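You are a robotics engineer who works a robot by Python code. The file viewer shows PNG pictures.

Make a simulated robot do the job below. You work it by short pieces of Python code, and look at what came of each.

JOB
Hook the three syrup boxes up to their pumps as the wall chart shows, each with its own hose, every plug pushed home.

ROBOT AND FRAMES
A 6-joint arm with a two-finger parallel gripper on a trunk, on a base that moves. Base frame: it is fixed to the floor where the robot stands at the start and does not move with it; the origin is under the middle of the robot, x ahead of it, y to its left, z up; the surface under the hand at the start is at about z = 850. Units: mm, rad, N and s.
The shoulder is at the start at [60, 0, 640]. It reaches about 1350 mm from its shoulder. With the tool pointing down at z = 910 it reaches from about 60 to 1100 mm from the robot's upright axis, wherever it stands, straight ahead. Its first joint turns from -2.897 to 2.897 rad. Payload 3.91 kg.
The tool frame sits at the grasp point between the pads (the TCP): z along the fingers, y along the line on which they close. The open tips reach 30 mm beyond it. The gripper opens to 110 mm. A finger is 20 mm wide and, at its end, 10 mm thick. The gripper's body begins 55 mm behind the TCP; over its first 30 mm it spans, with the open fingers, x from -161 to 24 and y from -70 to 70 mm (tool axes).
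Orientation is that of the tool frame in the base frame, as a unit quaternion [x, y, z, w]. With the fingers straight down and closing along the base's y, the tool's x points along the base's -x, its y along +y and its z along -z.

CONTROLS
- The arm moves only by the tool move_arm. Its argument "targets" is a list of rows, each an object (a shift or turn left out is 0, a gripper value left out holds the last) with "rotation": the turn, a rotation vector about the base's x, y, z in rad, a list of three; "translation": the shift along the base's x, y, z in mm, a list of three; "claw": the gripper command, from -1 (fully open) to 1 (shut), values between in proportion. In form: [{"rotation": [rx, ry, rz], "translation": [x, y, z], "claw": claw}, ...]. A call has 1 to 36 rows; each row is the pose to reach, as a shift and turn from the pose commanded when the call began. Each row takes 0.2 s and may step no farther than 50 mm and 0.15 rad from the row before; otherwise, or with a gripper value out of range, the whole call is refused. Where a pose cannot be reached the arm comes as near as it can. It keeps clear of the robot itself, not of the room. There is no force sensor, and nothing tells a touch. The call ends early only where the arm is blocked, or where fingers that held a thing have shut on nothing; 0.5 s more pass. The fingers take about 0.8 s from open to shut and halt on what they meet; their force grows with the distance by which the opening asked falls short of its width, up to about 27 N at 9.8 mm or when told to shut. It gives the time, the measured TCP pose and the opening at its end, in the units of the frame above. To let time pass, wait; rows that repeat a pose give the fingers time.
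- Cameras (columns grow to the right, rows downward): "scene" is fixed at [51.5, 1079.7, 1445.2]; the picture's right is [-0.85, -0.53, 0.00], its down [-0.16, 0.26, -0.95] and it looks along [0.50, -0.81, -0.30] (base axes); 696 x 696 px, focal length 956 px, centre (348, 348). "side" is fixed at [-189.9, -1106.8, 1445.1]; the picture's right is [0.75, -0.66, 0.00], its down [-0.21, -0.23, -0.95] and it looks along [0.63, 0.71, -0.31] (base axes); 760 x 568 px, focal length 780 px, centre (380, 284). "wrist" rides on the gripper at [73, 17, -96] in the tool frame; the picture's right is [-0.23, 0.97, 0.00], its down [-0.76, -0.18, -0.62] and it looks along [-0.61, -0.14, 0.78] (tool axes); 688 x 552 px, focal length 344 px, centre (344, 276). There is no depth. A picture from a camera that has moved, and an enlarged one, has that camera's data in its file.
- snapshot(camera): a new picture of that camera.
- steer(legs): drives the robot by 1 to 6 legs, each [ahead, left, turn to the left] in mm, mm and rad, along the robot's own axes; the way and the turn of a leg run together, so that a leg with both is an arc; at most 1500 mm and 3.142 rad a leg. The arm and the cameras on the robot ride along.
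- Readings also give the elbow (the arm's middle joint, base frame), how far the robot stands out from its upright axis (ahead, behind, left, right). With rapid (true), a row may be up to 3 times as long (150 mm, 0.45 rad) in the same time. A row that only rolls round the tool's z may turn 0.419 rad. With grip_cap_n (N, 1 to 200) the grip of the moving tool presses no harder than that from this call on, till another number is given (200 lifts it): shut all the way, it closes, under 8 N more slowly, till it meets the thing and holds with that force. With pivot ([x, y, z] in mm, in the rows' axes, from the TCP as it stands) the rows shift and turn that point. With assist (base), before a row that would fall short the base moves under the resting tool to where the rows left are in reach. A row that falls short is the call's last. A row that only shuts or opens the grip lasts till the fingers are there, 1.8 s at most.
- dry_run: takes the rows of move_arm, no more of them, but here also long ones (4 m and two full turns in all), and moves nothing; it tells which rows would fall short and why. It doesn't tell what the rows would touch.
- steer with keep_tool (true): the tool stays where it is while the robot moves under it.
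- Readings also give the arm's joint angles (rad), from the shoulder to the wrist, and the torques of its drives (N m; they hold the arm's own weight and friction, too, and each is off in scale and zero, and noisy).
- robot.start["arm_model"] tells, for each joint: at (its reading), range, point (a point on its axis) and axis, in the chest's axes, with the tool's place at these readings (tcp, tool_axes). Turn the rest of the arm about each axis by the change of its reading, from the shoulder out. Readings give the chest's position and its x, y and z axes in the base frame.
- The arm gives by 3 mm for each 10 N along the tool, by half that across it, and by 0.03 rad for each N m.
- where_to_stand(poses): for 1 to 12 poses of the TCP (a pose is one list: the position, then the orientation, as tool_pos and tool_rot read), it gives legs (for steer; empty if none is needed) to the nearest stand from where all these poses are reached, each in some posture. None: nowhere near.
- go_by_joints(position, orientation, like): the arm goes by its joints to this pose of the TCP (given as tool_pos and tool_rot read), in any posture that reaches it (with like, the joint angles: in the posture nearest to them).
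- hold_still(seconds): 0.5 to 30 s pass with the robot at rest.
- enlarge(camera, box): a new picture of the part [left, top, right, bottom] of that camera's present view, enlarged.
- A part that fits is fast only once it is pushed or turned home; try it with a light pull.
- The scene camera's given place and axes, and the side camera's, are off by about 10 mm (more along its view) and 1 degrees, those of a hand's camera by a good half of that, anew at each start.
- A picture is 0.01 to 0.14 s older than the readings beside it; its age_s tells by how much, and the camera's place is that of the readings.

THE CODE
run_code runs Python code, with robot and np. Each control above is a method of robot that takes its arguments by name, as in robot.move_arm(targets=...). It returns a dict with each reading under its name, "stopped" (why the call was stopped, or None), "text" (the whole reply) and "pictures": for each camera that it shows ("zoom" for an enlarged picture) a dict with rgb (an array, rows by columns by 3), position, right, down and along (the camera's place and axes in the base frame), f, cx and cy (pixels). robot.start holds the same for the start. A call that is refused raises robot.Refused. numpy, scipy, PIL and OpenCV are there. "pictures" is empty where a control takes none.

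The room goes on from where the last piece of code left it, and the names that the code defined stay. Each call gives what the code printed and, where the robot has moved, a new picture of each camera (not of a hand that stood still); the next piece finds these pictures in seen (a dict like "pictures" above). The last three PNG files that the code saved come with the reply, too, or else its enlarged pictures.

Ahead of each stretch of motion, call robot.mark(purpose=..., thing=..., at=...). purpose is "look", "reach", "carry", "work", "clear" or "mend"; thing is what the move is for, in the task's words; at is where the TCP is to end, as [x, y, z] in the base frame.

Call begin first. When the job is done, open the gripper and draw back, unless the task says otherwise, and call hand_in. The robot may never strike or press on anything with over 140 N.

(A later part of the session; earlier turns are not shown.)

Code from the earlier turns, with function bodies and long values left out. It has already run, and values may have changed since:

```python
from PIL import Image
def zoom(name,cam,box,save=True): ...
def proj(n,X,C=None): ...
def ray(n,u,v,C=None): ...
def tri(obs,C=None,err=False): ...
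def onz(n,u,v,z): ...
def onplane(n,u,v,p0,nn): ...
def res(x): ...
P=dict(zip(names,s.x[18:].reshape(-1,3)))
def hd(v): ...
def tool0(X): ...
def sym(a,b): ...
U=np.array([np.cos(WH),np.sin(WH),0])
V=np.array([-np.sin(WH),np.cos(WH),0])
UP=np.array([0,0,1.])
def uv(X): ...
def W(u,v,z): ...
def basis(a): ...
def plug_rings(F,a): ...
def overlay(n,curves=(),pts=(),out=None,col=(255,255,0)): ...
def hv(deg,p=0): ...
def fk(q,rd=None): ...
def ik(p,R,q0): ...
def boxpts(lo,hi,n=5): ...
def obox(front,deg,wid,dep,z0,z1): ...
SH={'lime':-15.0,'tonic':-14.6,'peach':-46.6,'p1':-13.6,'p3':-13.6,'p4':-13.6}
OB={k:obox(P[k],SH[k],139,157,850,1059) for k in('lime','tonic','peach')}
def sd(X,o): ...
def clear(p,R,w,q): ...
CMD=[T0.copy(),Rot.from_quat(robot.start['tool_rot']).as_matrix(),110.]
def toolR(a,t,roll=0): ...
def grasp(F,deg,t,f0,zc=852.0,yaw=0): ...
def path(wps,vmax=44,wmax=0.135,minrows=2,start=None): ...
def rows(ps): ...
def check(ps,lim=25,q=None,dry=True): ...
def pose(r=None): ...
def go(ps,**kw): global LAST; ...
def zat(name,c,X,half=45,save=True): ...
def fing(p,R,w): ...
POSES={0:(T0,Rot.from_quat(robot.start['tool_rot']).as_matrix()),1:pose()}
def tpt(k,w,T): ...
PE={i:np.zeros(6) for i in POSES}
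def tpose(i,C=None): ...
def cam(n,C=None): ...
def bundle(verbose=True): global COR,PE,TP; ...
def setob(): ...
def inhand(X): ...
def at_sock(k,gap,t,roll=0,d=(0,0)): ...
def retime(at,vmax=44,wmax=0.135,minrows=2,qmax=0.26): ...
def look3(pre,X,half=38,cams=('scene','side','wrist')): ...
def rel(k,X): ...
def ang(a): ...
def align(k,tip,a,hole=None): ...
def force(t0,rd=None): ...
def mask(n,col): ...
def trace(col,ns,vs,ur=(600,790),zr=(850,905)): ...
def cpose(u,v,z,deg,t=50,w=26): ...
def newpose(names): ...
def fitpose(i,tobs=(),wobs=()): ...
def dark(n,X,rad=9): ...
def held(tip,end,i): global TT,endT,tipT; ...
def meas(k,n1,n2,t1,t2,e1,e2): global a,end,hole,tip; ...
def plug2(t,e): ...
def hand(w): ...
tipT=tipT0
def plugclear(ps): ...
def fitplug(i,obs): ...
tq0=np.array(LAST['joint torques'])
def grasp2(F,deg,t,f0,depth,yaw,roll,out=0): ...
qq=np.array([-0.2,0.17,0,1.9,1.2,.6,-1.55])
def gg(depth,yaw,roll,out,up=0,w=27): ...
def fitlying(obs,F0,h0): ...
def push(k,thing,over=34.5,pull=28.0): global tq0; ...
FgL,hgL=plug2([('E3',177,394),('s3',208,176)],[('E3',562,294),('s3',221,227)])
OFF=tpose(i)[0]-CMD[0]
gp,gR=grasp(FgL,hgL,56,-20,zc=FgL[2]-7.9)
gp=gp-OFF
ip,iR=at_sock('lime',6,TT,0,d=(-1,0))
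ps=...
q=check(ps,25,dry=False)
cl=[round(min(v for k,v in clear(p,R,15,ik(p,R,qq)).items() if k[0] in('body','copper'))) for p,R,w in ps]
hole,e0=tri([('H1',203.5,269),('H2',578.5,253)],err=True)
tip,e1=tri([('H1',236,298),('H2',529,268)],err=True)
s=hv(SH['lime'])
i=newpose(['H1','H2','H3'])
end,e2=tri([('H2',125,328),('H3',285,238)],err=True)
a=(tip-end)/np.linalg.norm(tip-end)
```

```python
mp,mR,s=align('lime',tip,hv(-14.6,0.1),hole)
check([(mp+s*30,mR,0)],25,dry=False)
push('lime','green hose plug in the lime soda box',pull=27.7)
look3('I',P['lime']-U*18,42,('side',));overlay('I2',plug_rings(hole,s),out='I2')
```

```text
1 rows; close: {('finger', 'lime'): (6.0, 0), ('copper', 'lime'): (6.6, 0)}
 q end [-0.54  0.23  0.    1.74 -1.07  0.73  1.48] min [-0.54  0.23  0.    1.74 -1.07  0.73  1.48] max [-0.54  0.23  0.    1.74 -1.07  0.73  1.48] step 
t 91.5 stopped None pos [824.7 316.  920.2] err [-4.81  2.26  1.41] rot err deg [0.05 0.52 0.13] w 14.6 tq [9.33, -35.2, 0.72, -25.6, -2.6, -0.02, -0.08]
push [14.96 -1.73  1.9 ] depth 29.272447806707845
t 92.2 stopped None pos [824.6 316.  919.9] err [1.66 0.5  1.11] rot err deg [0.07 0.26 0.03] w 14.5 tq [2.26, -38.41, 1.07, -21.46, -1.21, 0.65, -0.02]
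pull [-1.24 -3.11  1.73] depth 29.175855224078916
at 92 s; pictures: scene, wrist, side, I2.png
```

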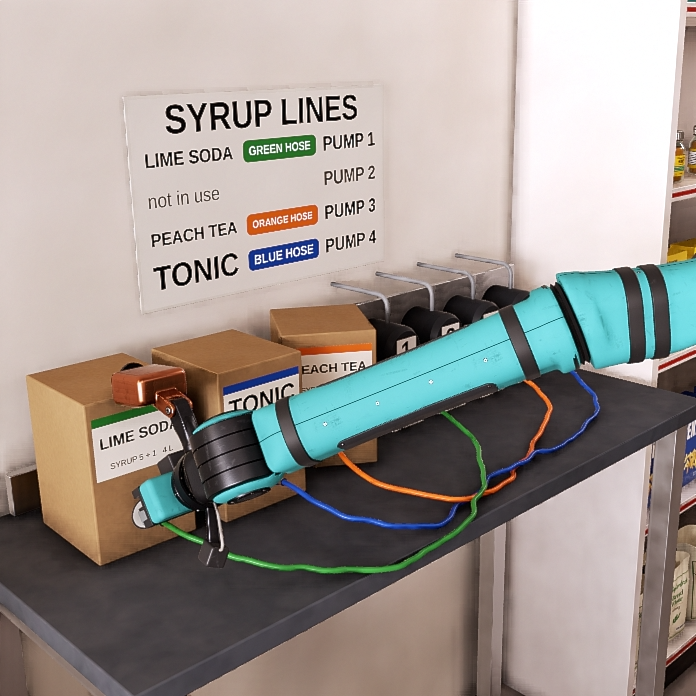

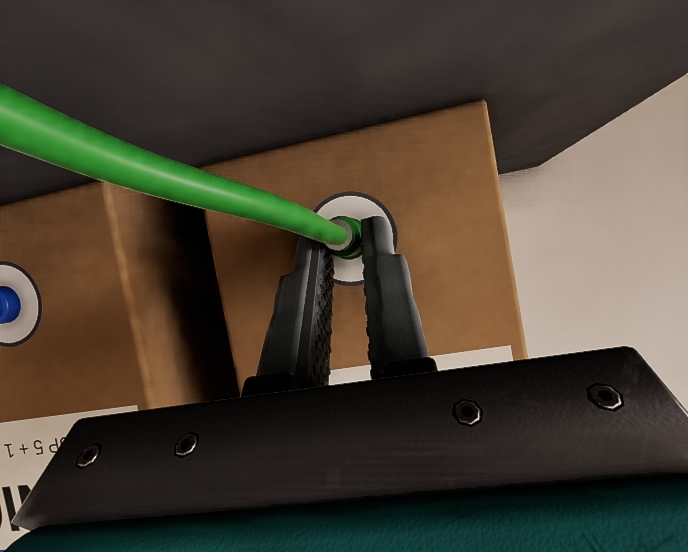

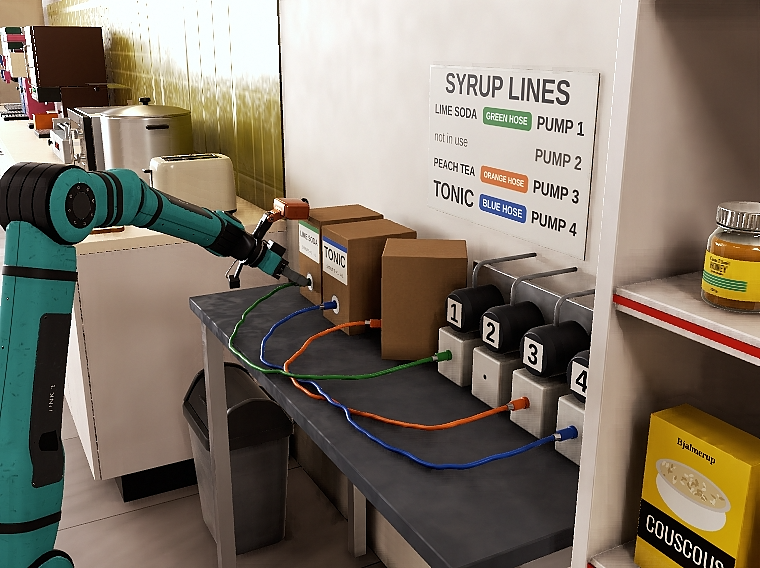

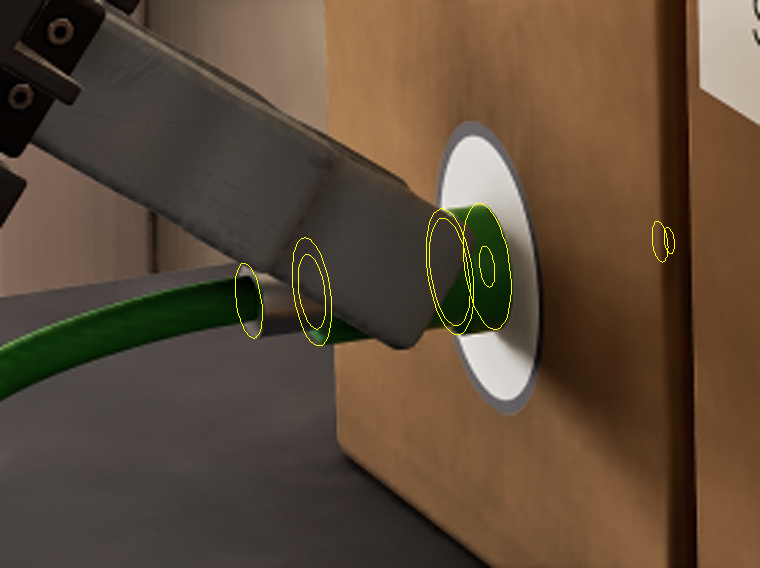

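```python
robot.mark(purpose='work',thing='green hose plug in the lime soda box, light pull',at=[float(x) for x in mp+s*25.8])
go([(mp+s*25.8,mR,0)]);print(force(tq0),(pose()[0]-mp)@s)
look3('J',P['lime']-U*18,42,('side',));overlay('J2',plug_rings(hole,s),out='J2')
```

```text
t 92.6 stopped None pos [824.5 315.9 919.7] err [ 3.4  -0.09  0.91] rot err deg [-0.02  0.01  0.13] w 14.5 tq [-0.78, -38.49, 1.31, -19.98, -0.27, 0.69, -0.09]
[-7.64 -2.66  0.67] 29.105144545960247
at 93 s; pictures: scene, wrist, side, J2.png
```

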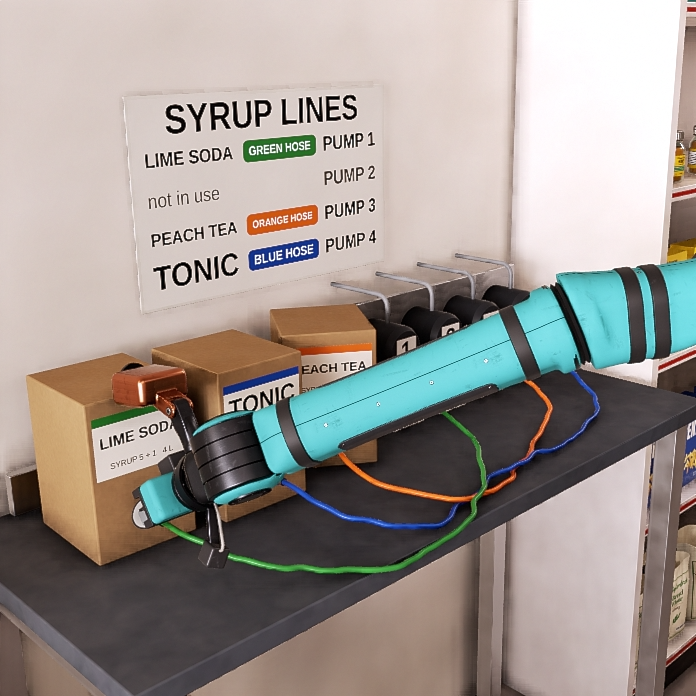

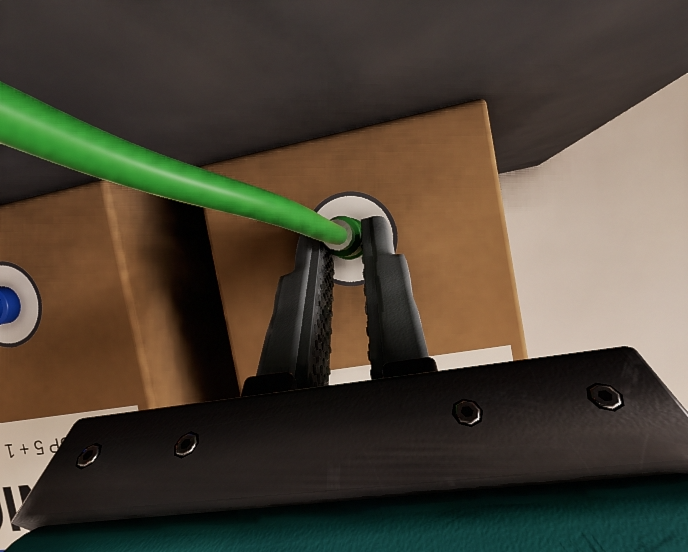

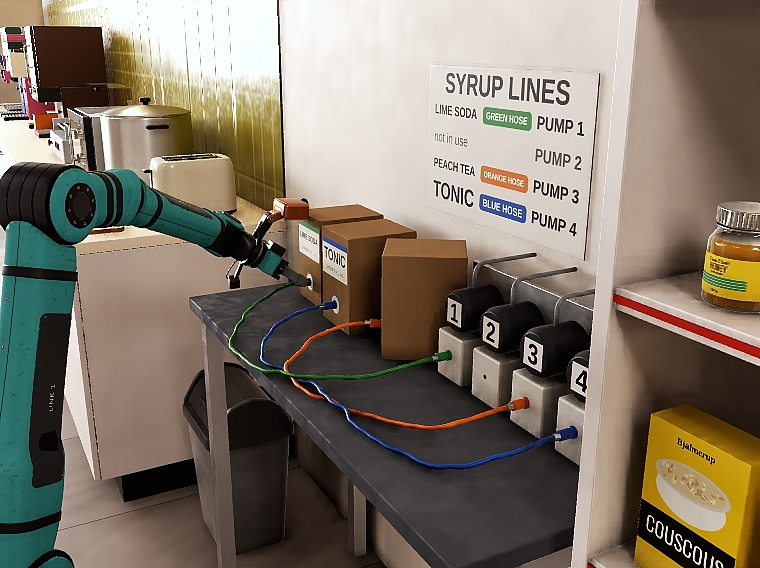

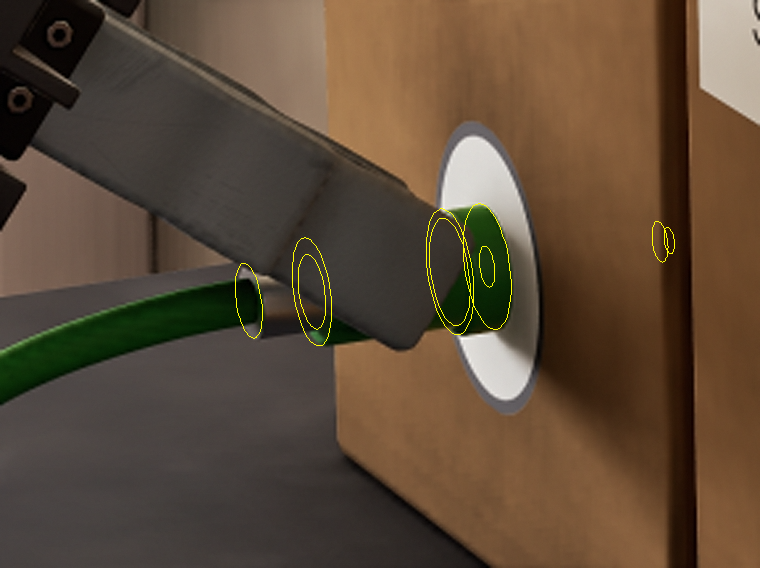

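```python
rel0=(CMD[0].copy(),CMD[1].copy(),34)
fin=(CMD[0]-U*170+UP*170,toolR(hv(-15),42),110)
ps=[rel0]+path([(CMD[0]+UP*70-U*65,toolR(hv(-15),52),60),fin],start=rel0)
check(ps,25,dry=False)
robot.mark(purpose='clear',thing='green hose plug in the lime soda box',at=[float(x) for x in fin[0]])
go(ps)
for c in('side','scene'):
    sheet=Image.new('RGB',(1380,760))
    for j,k in enumerate(('lime','tonic','peach','p1','p3','p4')):
        n='K'+c+k;zat(n,c,P[k]-hv(SH[k])*15,40,False);overlay(n,plug_rings(P[k],hv(SH[k]))[3::5],out='/tmp/x')
        im=Image.open('/tmp/x.png');im.thumbnail((460,380));sheet.paste(im,(460*(j%3),380*(j//3)))
    sheet.save('final_'+c+'.png')
```

```text
9 rows; close: {('finger', 'lime'): (10.1, 0), ('copper', 'lime'): (10.6, 0)}
 q end [-0.7   0.01  0.    1.62 -0.65  1.13  1.14] min [-0.7   0.01  0.    1.62 -1.08  0.73  1.14] max [-0.54  0.22  0.    1.75 -0.65  1.13  1.49] step [0.03 0.04 0.   0.03 0.07 0.07 0.06]
t 95.6 stopped None pos [ 654.4  357.8 1090.2] err [-1.47  1.83  1.41] rot err deg [ 0.01 -0.1  -0.13] w 110.0 tq [0.9, -26.65, 0.98, -21.94, -0.92, -0.36, -0.09]
at 96 s; pictures: scene, wrist, side, final_side.png, x.png, final_scene.png
```

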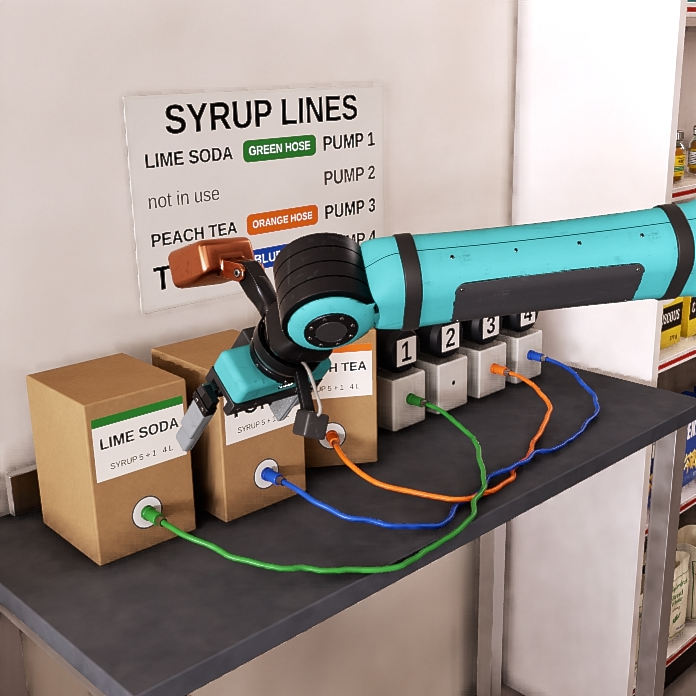

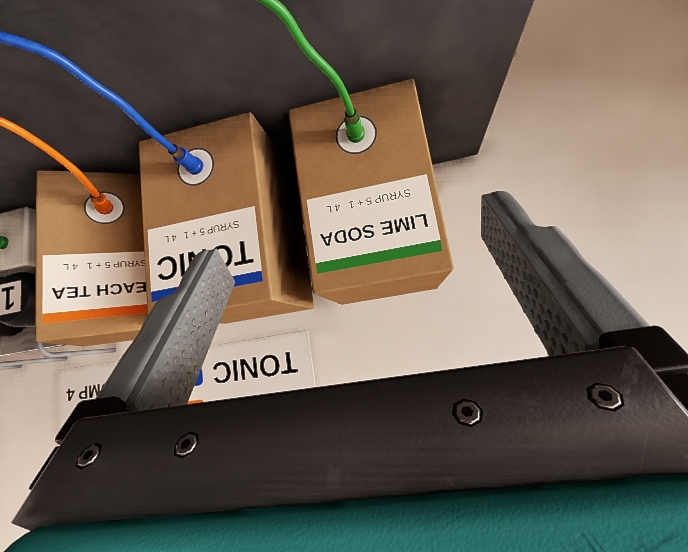

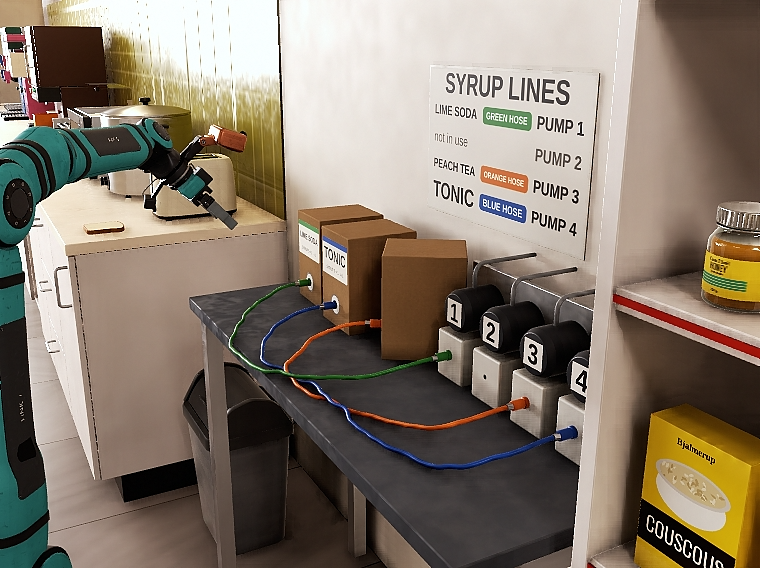

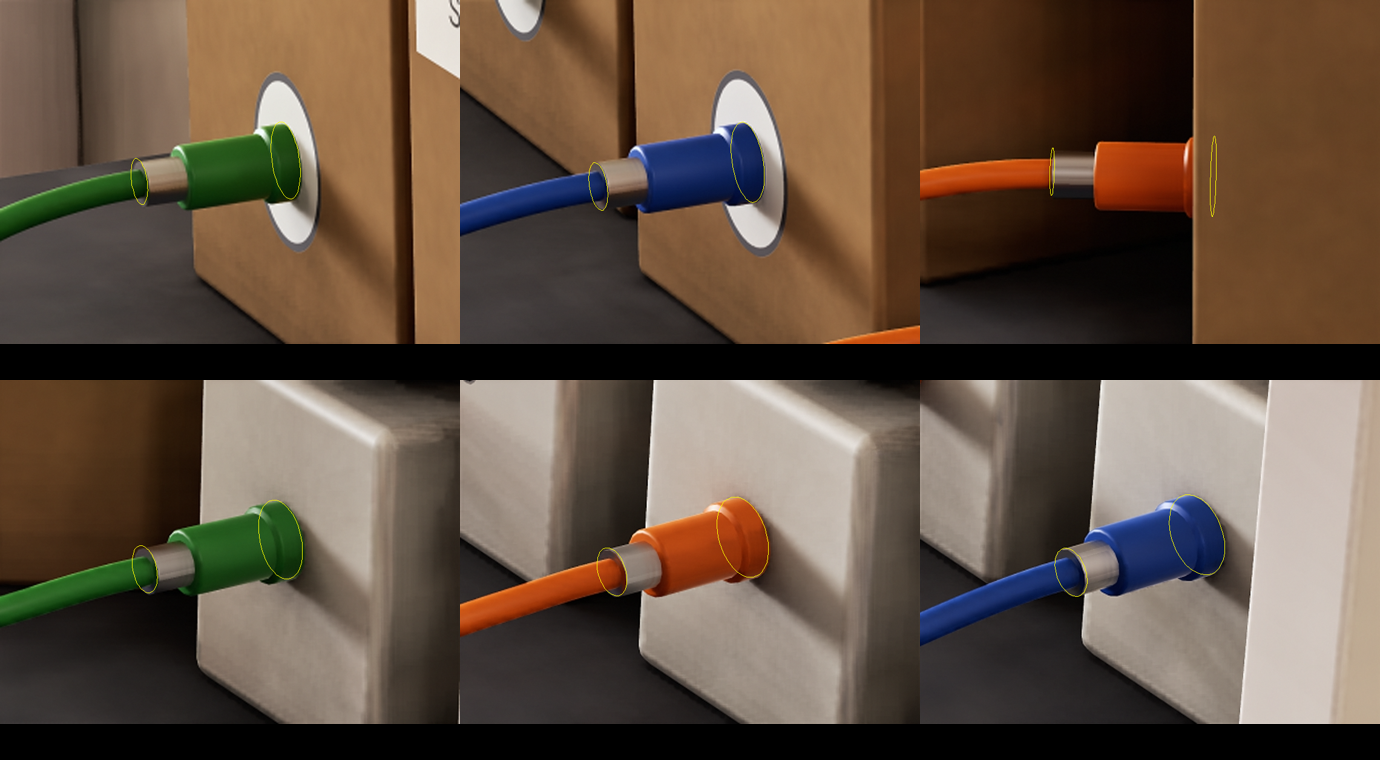

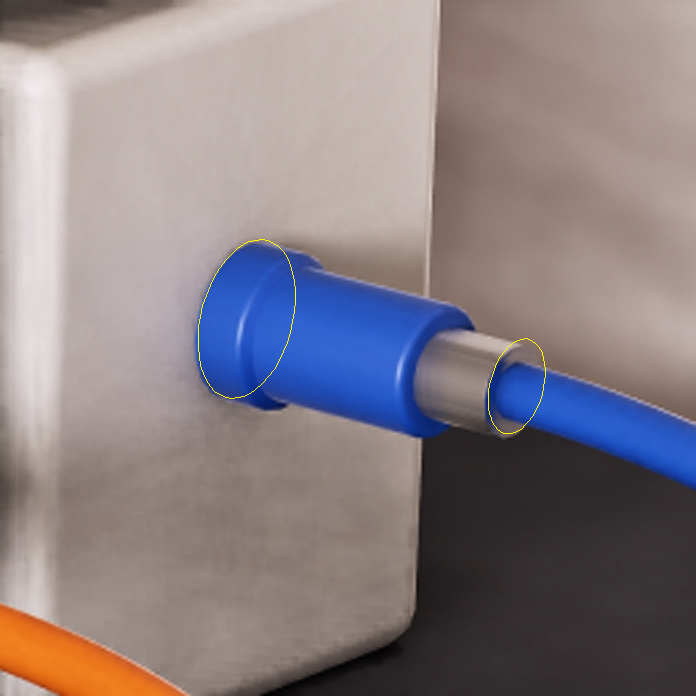

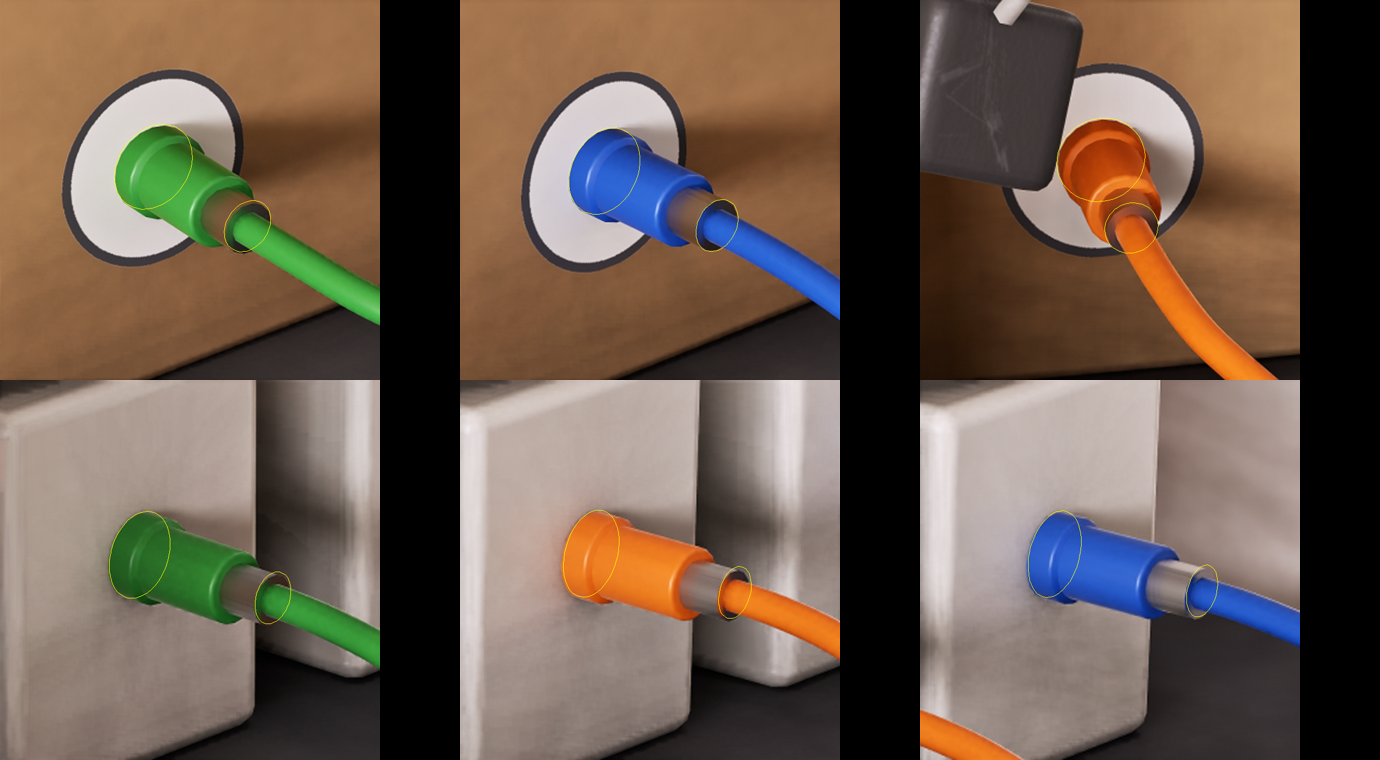

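Request:
hand_in()

```text
Handed in.
```

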